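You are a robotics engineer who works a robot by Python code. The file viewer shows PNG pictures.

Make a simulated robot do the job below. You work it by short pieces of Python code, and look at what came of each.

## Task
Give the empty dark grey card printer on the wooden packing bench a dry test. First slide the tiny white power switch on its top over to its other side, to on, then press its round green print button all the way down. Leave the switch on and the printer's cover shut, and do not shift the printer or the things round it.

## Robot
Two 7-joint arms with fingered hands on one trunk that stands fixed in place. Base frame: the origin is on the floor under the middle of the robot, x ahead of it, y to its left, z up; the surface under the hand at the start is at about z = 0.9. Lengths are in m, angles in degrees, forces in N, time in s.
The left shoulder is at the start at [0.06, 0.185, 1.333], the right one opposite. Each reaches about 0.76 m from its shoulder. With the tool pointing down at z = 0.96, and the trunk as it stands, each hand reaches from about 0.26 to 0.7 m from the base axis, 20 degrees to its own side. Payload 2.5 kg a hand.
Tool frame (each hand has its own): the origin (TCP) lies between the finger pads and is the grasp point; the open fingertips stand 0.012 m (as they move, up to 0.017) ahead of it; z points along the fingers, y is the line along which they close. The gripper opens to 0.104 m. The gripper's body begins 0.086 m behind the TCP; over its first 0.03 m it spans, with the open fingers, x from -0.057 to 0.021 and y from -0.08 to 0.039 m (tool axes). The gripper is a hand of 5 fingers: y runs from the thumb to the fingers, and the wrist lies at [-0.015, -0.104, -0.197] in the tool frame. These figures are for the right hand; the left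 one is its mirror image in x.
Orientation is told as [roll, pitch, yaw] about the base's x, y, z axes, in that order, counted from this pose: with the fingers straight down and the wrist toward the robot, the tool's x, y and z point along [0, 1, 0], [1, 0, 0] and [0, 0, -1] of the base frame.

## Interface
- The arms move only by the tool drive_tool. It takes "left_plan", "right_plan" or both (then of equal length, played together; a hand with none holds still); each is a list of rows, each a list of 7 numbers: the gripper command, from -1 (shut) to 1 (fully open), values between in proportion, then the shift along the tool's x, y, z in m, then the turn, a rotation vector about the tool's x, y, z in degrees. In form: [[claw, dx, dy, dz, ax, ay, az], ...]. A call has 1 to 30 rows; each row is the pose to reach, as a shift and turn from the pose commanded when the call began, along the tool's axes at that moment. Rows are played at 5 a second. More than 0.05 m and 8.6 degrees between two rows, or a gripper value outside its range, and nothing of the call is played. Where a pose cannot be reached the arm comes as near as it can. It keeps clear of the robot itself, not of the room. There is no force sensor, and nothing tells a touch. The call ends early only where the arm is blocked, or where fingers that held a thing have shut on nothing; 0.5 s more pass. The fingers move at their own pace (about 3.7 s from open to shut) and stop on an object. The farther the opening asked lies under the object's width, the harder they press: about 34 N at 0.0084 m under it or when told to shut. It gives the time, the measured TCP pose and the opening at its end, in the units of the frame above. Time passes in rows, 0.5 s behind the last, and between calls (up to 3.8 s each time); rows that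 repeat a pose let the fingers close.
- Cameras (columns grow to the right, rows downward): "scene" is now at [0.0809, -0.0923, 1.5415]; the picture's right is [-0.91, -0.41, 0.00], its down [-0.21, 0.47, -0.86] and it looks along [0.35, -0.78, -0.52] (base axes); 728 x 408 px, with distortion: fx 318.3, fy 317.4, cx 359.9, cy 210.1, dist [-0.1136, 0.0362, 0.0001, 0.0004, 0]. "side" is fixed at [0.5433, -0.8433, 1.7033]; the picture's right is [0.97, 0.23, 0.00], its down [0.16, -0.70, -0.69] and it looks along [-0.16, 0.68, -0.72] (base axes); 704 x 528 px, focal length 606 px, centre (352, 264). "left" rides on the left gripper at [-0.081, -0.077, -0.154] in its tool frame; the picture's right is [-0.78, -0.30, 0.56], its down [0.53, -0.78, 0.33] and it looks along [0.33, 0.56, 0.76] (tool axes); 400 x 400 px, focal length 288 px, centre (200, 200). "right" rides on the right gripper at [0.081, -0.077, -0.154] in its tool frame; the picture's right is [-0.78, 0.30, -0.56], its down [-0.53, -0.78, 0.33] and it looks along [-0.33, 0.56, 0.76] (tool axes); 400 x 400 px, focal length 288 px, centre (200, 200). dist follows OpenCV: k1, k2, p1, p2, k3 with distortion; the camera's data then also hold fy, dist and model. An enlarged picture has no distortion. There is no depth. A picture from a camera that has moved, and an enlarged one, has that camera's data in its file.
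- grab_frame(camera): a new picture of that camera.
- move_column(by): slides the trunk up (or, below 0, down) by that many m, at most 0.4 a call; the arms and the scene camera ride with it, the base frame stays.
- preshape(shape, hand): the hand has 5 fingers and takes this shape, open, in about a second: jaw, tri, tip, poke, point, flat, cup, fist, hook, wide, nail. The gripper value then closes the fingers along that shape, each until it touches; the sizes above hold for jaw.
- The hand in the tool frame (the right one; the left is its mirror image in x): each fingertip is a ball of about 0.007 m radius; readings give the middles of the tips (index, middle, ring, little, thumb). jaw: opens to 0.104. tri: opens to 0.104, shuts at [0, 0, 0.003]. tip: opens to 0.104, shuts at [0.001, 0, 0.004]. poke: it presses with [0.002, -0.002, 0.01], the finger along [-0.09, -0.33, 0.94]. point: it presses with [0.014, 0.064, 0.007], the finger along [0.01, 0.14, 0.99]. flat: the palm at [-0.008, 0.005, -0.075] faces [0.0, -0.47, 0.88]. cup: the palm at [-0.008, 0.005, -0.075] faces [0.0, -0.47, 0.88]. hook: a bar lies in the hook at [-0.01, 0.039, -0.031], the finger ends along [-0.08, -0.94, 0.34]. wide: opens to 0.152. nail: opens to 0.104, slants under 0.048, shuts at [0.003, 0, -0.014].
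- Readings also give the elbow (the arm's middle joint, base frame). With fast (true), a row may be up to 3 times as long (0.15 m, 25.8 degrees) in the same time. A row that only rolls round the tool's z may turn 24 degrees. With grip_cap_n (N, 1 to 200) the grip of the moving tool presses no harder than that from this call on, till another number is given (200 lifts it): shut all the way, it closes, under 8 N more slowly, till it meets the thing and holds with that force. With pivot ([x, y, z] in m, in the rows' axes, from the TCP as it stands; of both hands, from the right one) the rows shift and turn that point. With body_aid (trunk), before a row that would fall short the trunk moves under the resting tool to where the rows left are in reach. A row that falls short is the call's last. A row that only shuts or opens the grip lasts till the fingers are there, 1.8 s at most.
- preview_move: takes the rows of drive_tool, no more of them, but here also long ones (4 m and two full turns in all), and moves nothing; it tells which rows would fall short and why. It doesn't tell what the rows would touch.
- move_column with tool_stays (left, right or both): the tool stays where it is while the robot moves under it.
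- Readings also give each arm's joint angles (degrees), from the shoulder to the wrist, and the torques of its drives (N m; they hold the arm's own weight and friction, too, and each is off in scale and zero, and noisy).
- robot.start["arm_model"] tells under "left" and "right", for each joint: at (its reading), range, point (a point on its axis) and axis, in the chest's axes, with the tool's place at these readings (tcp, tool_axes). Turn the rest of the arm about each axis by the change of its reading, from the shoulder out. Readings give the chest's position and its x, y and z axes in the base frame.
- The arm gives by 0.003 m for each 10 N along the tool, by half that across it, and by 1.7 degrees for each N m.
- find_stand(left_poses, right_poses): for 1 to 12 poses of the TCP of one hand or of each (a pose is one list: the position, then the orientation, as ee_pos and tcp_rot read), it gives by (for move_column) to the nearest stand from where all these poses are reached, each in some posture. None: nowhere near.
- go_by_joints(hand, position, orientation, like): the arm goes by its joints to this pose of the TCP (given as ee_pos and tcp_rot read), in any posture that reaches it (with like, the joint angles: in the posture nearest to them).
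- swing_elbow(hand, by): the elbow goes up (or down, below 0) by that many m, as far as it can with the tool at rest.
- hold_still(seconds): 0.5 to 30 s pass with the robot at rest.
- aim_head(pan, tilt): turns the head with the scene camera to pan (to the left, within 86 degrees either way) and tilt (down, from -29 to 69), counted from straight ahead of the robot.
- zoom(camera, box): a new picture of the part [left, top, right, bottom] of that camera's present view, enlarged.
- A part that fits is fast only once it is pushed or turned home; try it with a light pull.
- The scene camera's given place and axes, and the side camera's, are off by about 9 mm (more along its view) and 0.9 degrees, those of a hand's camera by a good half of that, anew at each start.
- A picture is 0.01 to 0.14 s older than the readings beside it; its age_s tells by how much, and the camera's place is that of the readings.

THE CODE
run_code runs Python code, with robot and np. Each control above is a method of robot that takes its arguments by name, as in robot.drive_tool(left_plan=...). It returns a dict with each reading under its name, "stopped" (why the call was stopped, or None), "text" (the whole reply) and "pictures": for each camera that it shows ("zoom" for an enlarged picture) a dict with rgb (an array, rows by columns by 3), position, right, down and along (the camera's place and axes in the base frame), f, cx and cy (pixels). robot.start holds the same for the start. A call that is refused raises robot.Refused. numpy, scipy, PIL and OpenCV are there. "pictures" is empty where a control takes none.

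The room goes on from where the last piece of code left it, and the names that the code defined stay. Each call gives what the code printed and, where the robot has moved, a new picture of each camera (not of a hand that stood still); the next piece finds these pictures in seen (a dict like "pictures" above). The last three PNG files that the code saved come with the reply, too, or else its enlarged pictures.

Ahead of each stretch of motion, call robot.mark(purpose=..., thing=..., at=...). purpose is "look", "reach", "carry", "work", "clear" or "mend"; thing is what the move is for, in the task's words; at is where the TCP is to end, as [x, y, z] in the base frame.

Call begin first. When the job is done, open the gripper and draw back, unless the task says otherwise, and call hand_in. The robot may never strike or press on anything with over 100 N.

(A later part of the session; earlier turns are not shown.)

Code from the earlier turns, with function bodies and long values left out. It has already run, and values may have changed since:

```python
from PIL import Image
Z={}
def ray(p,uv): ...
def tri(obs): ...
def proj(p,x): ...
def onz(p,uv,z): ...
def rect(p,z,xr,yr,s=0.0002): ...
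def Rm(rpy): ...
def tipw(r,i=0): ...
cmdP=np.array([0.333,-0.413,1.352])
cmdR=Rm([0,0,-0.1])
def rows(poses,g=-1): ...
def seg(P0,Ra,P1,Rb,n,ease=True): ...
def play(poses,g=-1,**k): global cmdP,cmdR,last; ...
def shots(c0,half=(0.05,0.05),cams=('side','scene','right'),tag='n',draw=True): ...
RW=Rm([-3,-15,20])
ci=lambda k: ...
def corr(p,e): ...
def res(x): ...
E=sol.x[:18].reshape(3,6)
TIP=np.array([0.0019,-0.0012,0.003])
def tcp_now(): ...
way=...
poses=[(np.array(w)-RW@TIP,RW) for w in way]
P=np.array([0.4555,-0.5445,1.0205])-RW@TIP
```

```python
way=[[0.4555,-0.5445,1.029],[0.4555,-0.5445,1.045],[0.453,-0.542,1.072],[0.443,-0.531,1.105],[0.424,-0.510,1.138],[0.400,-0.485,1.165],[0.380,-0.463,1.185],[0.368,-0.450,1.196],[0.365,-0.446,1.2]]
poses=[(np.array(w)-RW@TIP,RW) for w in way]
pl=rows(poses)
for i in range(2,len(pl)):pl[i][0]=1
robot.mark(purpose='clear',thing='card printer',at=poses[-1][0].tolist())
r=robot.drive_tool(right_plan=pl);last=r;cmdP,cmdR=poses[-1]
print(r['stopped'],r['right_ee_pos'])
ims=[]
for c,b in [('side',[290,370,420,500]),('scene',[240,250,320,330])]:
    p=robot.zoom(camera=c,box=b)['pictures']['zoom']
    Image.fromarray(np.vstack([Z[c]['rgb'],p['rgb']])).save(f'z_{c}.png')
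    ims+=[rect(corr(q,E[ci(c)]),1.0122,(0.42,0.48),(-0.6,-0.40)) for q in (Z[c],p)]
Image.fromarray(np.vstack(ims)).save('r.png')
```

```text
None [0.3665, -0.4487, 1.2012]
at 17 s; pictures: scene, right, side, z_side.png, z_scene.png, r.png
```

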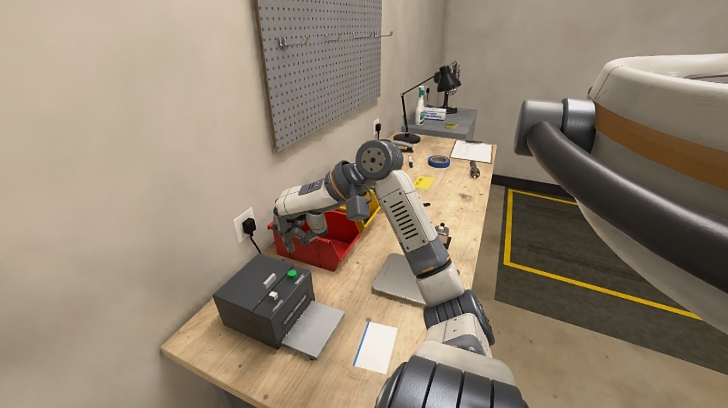

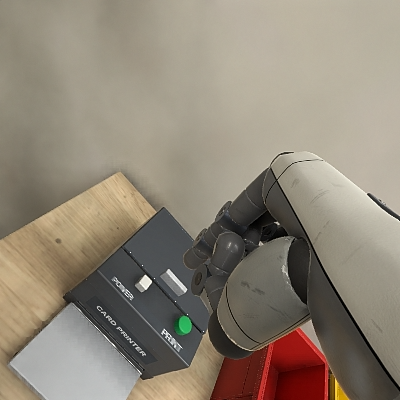

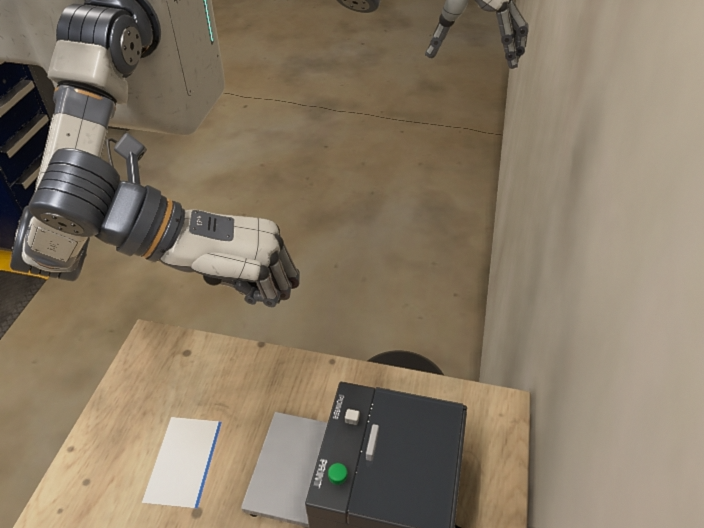

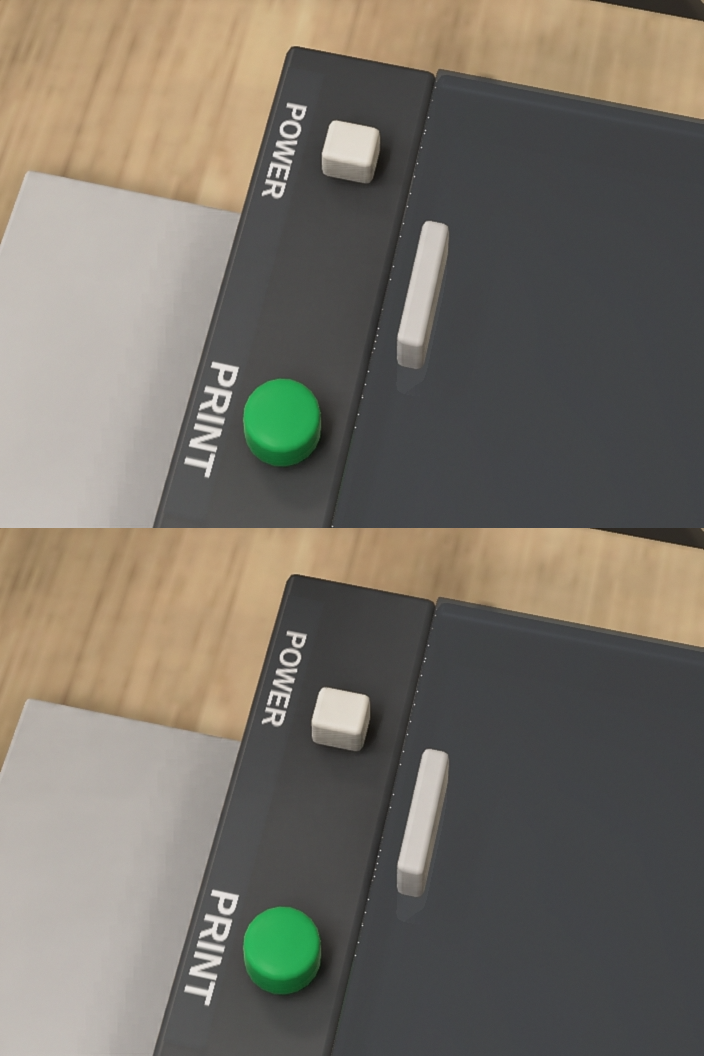

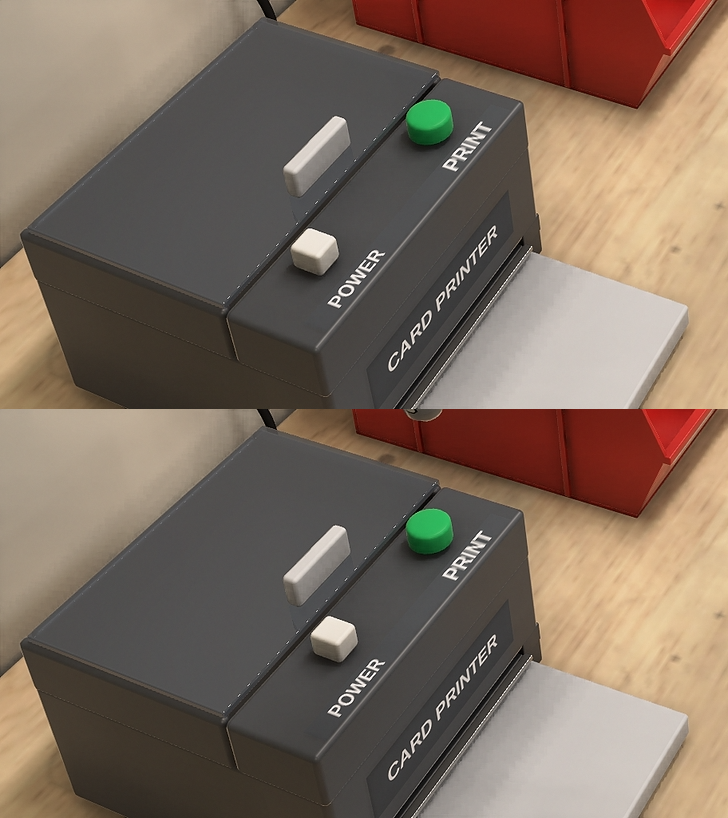

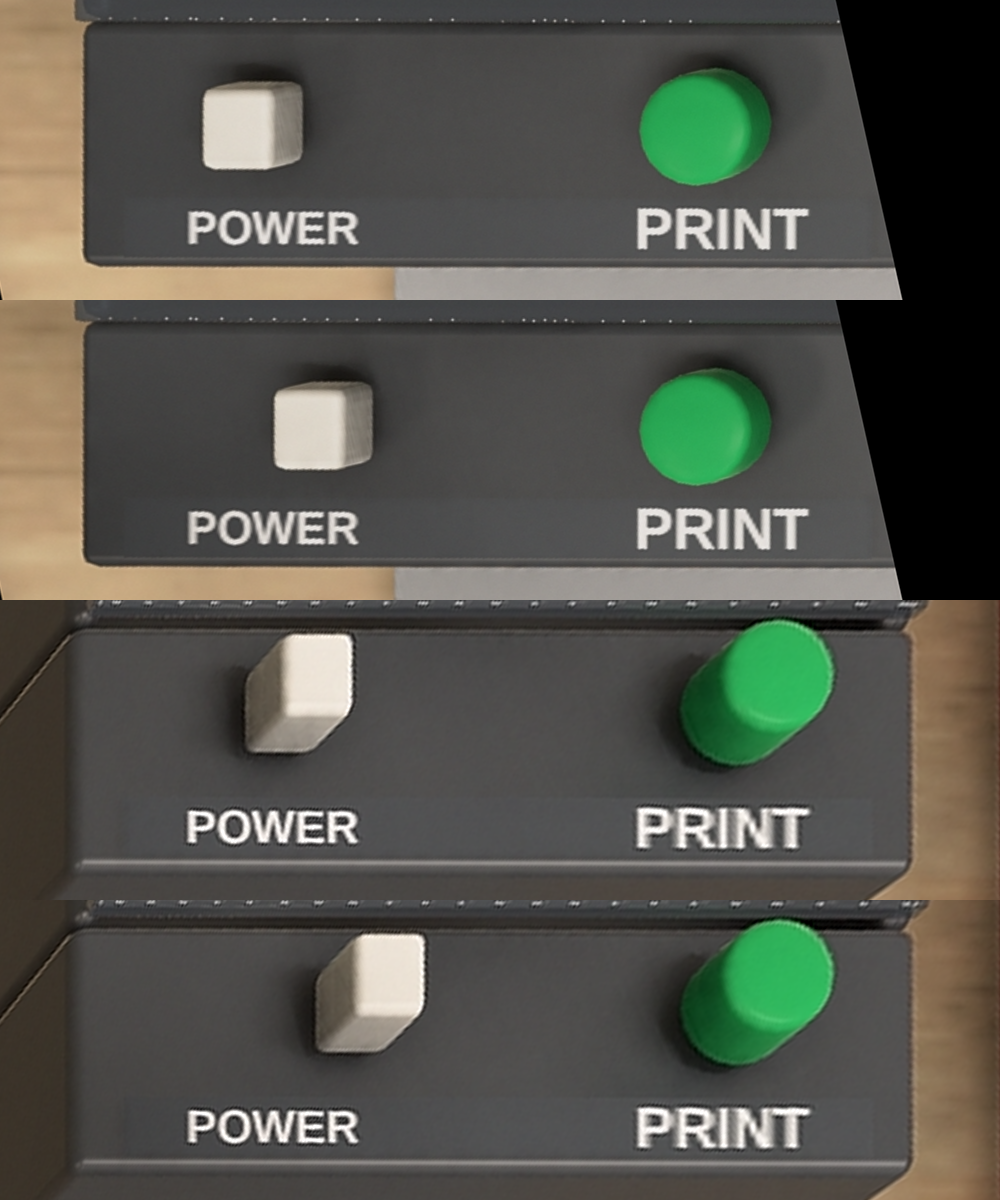

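Request:
hand_in()

```text
Handed in.
```

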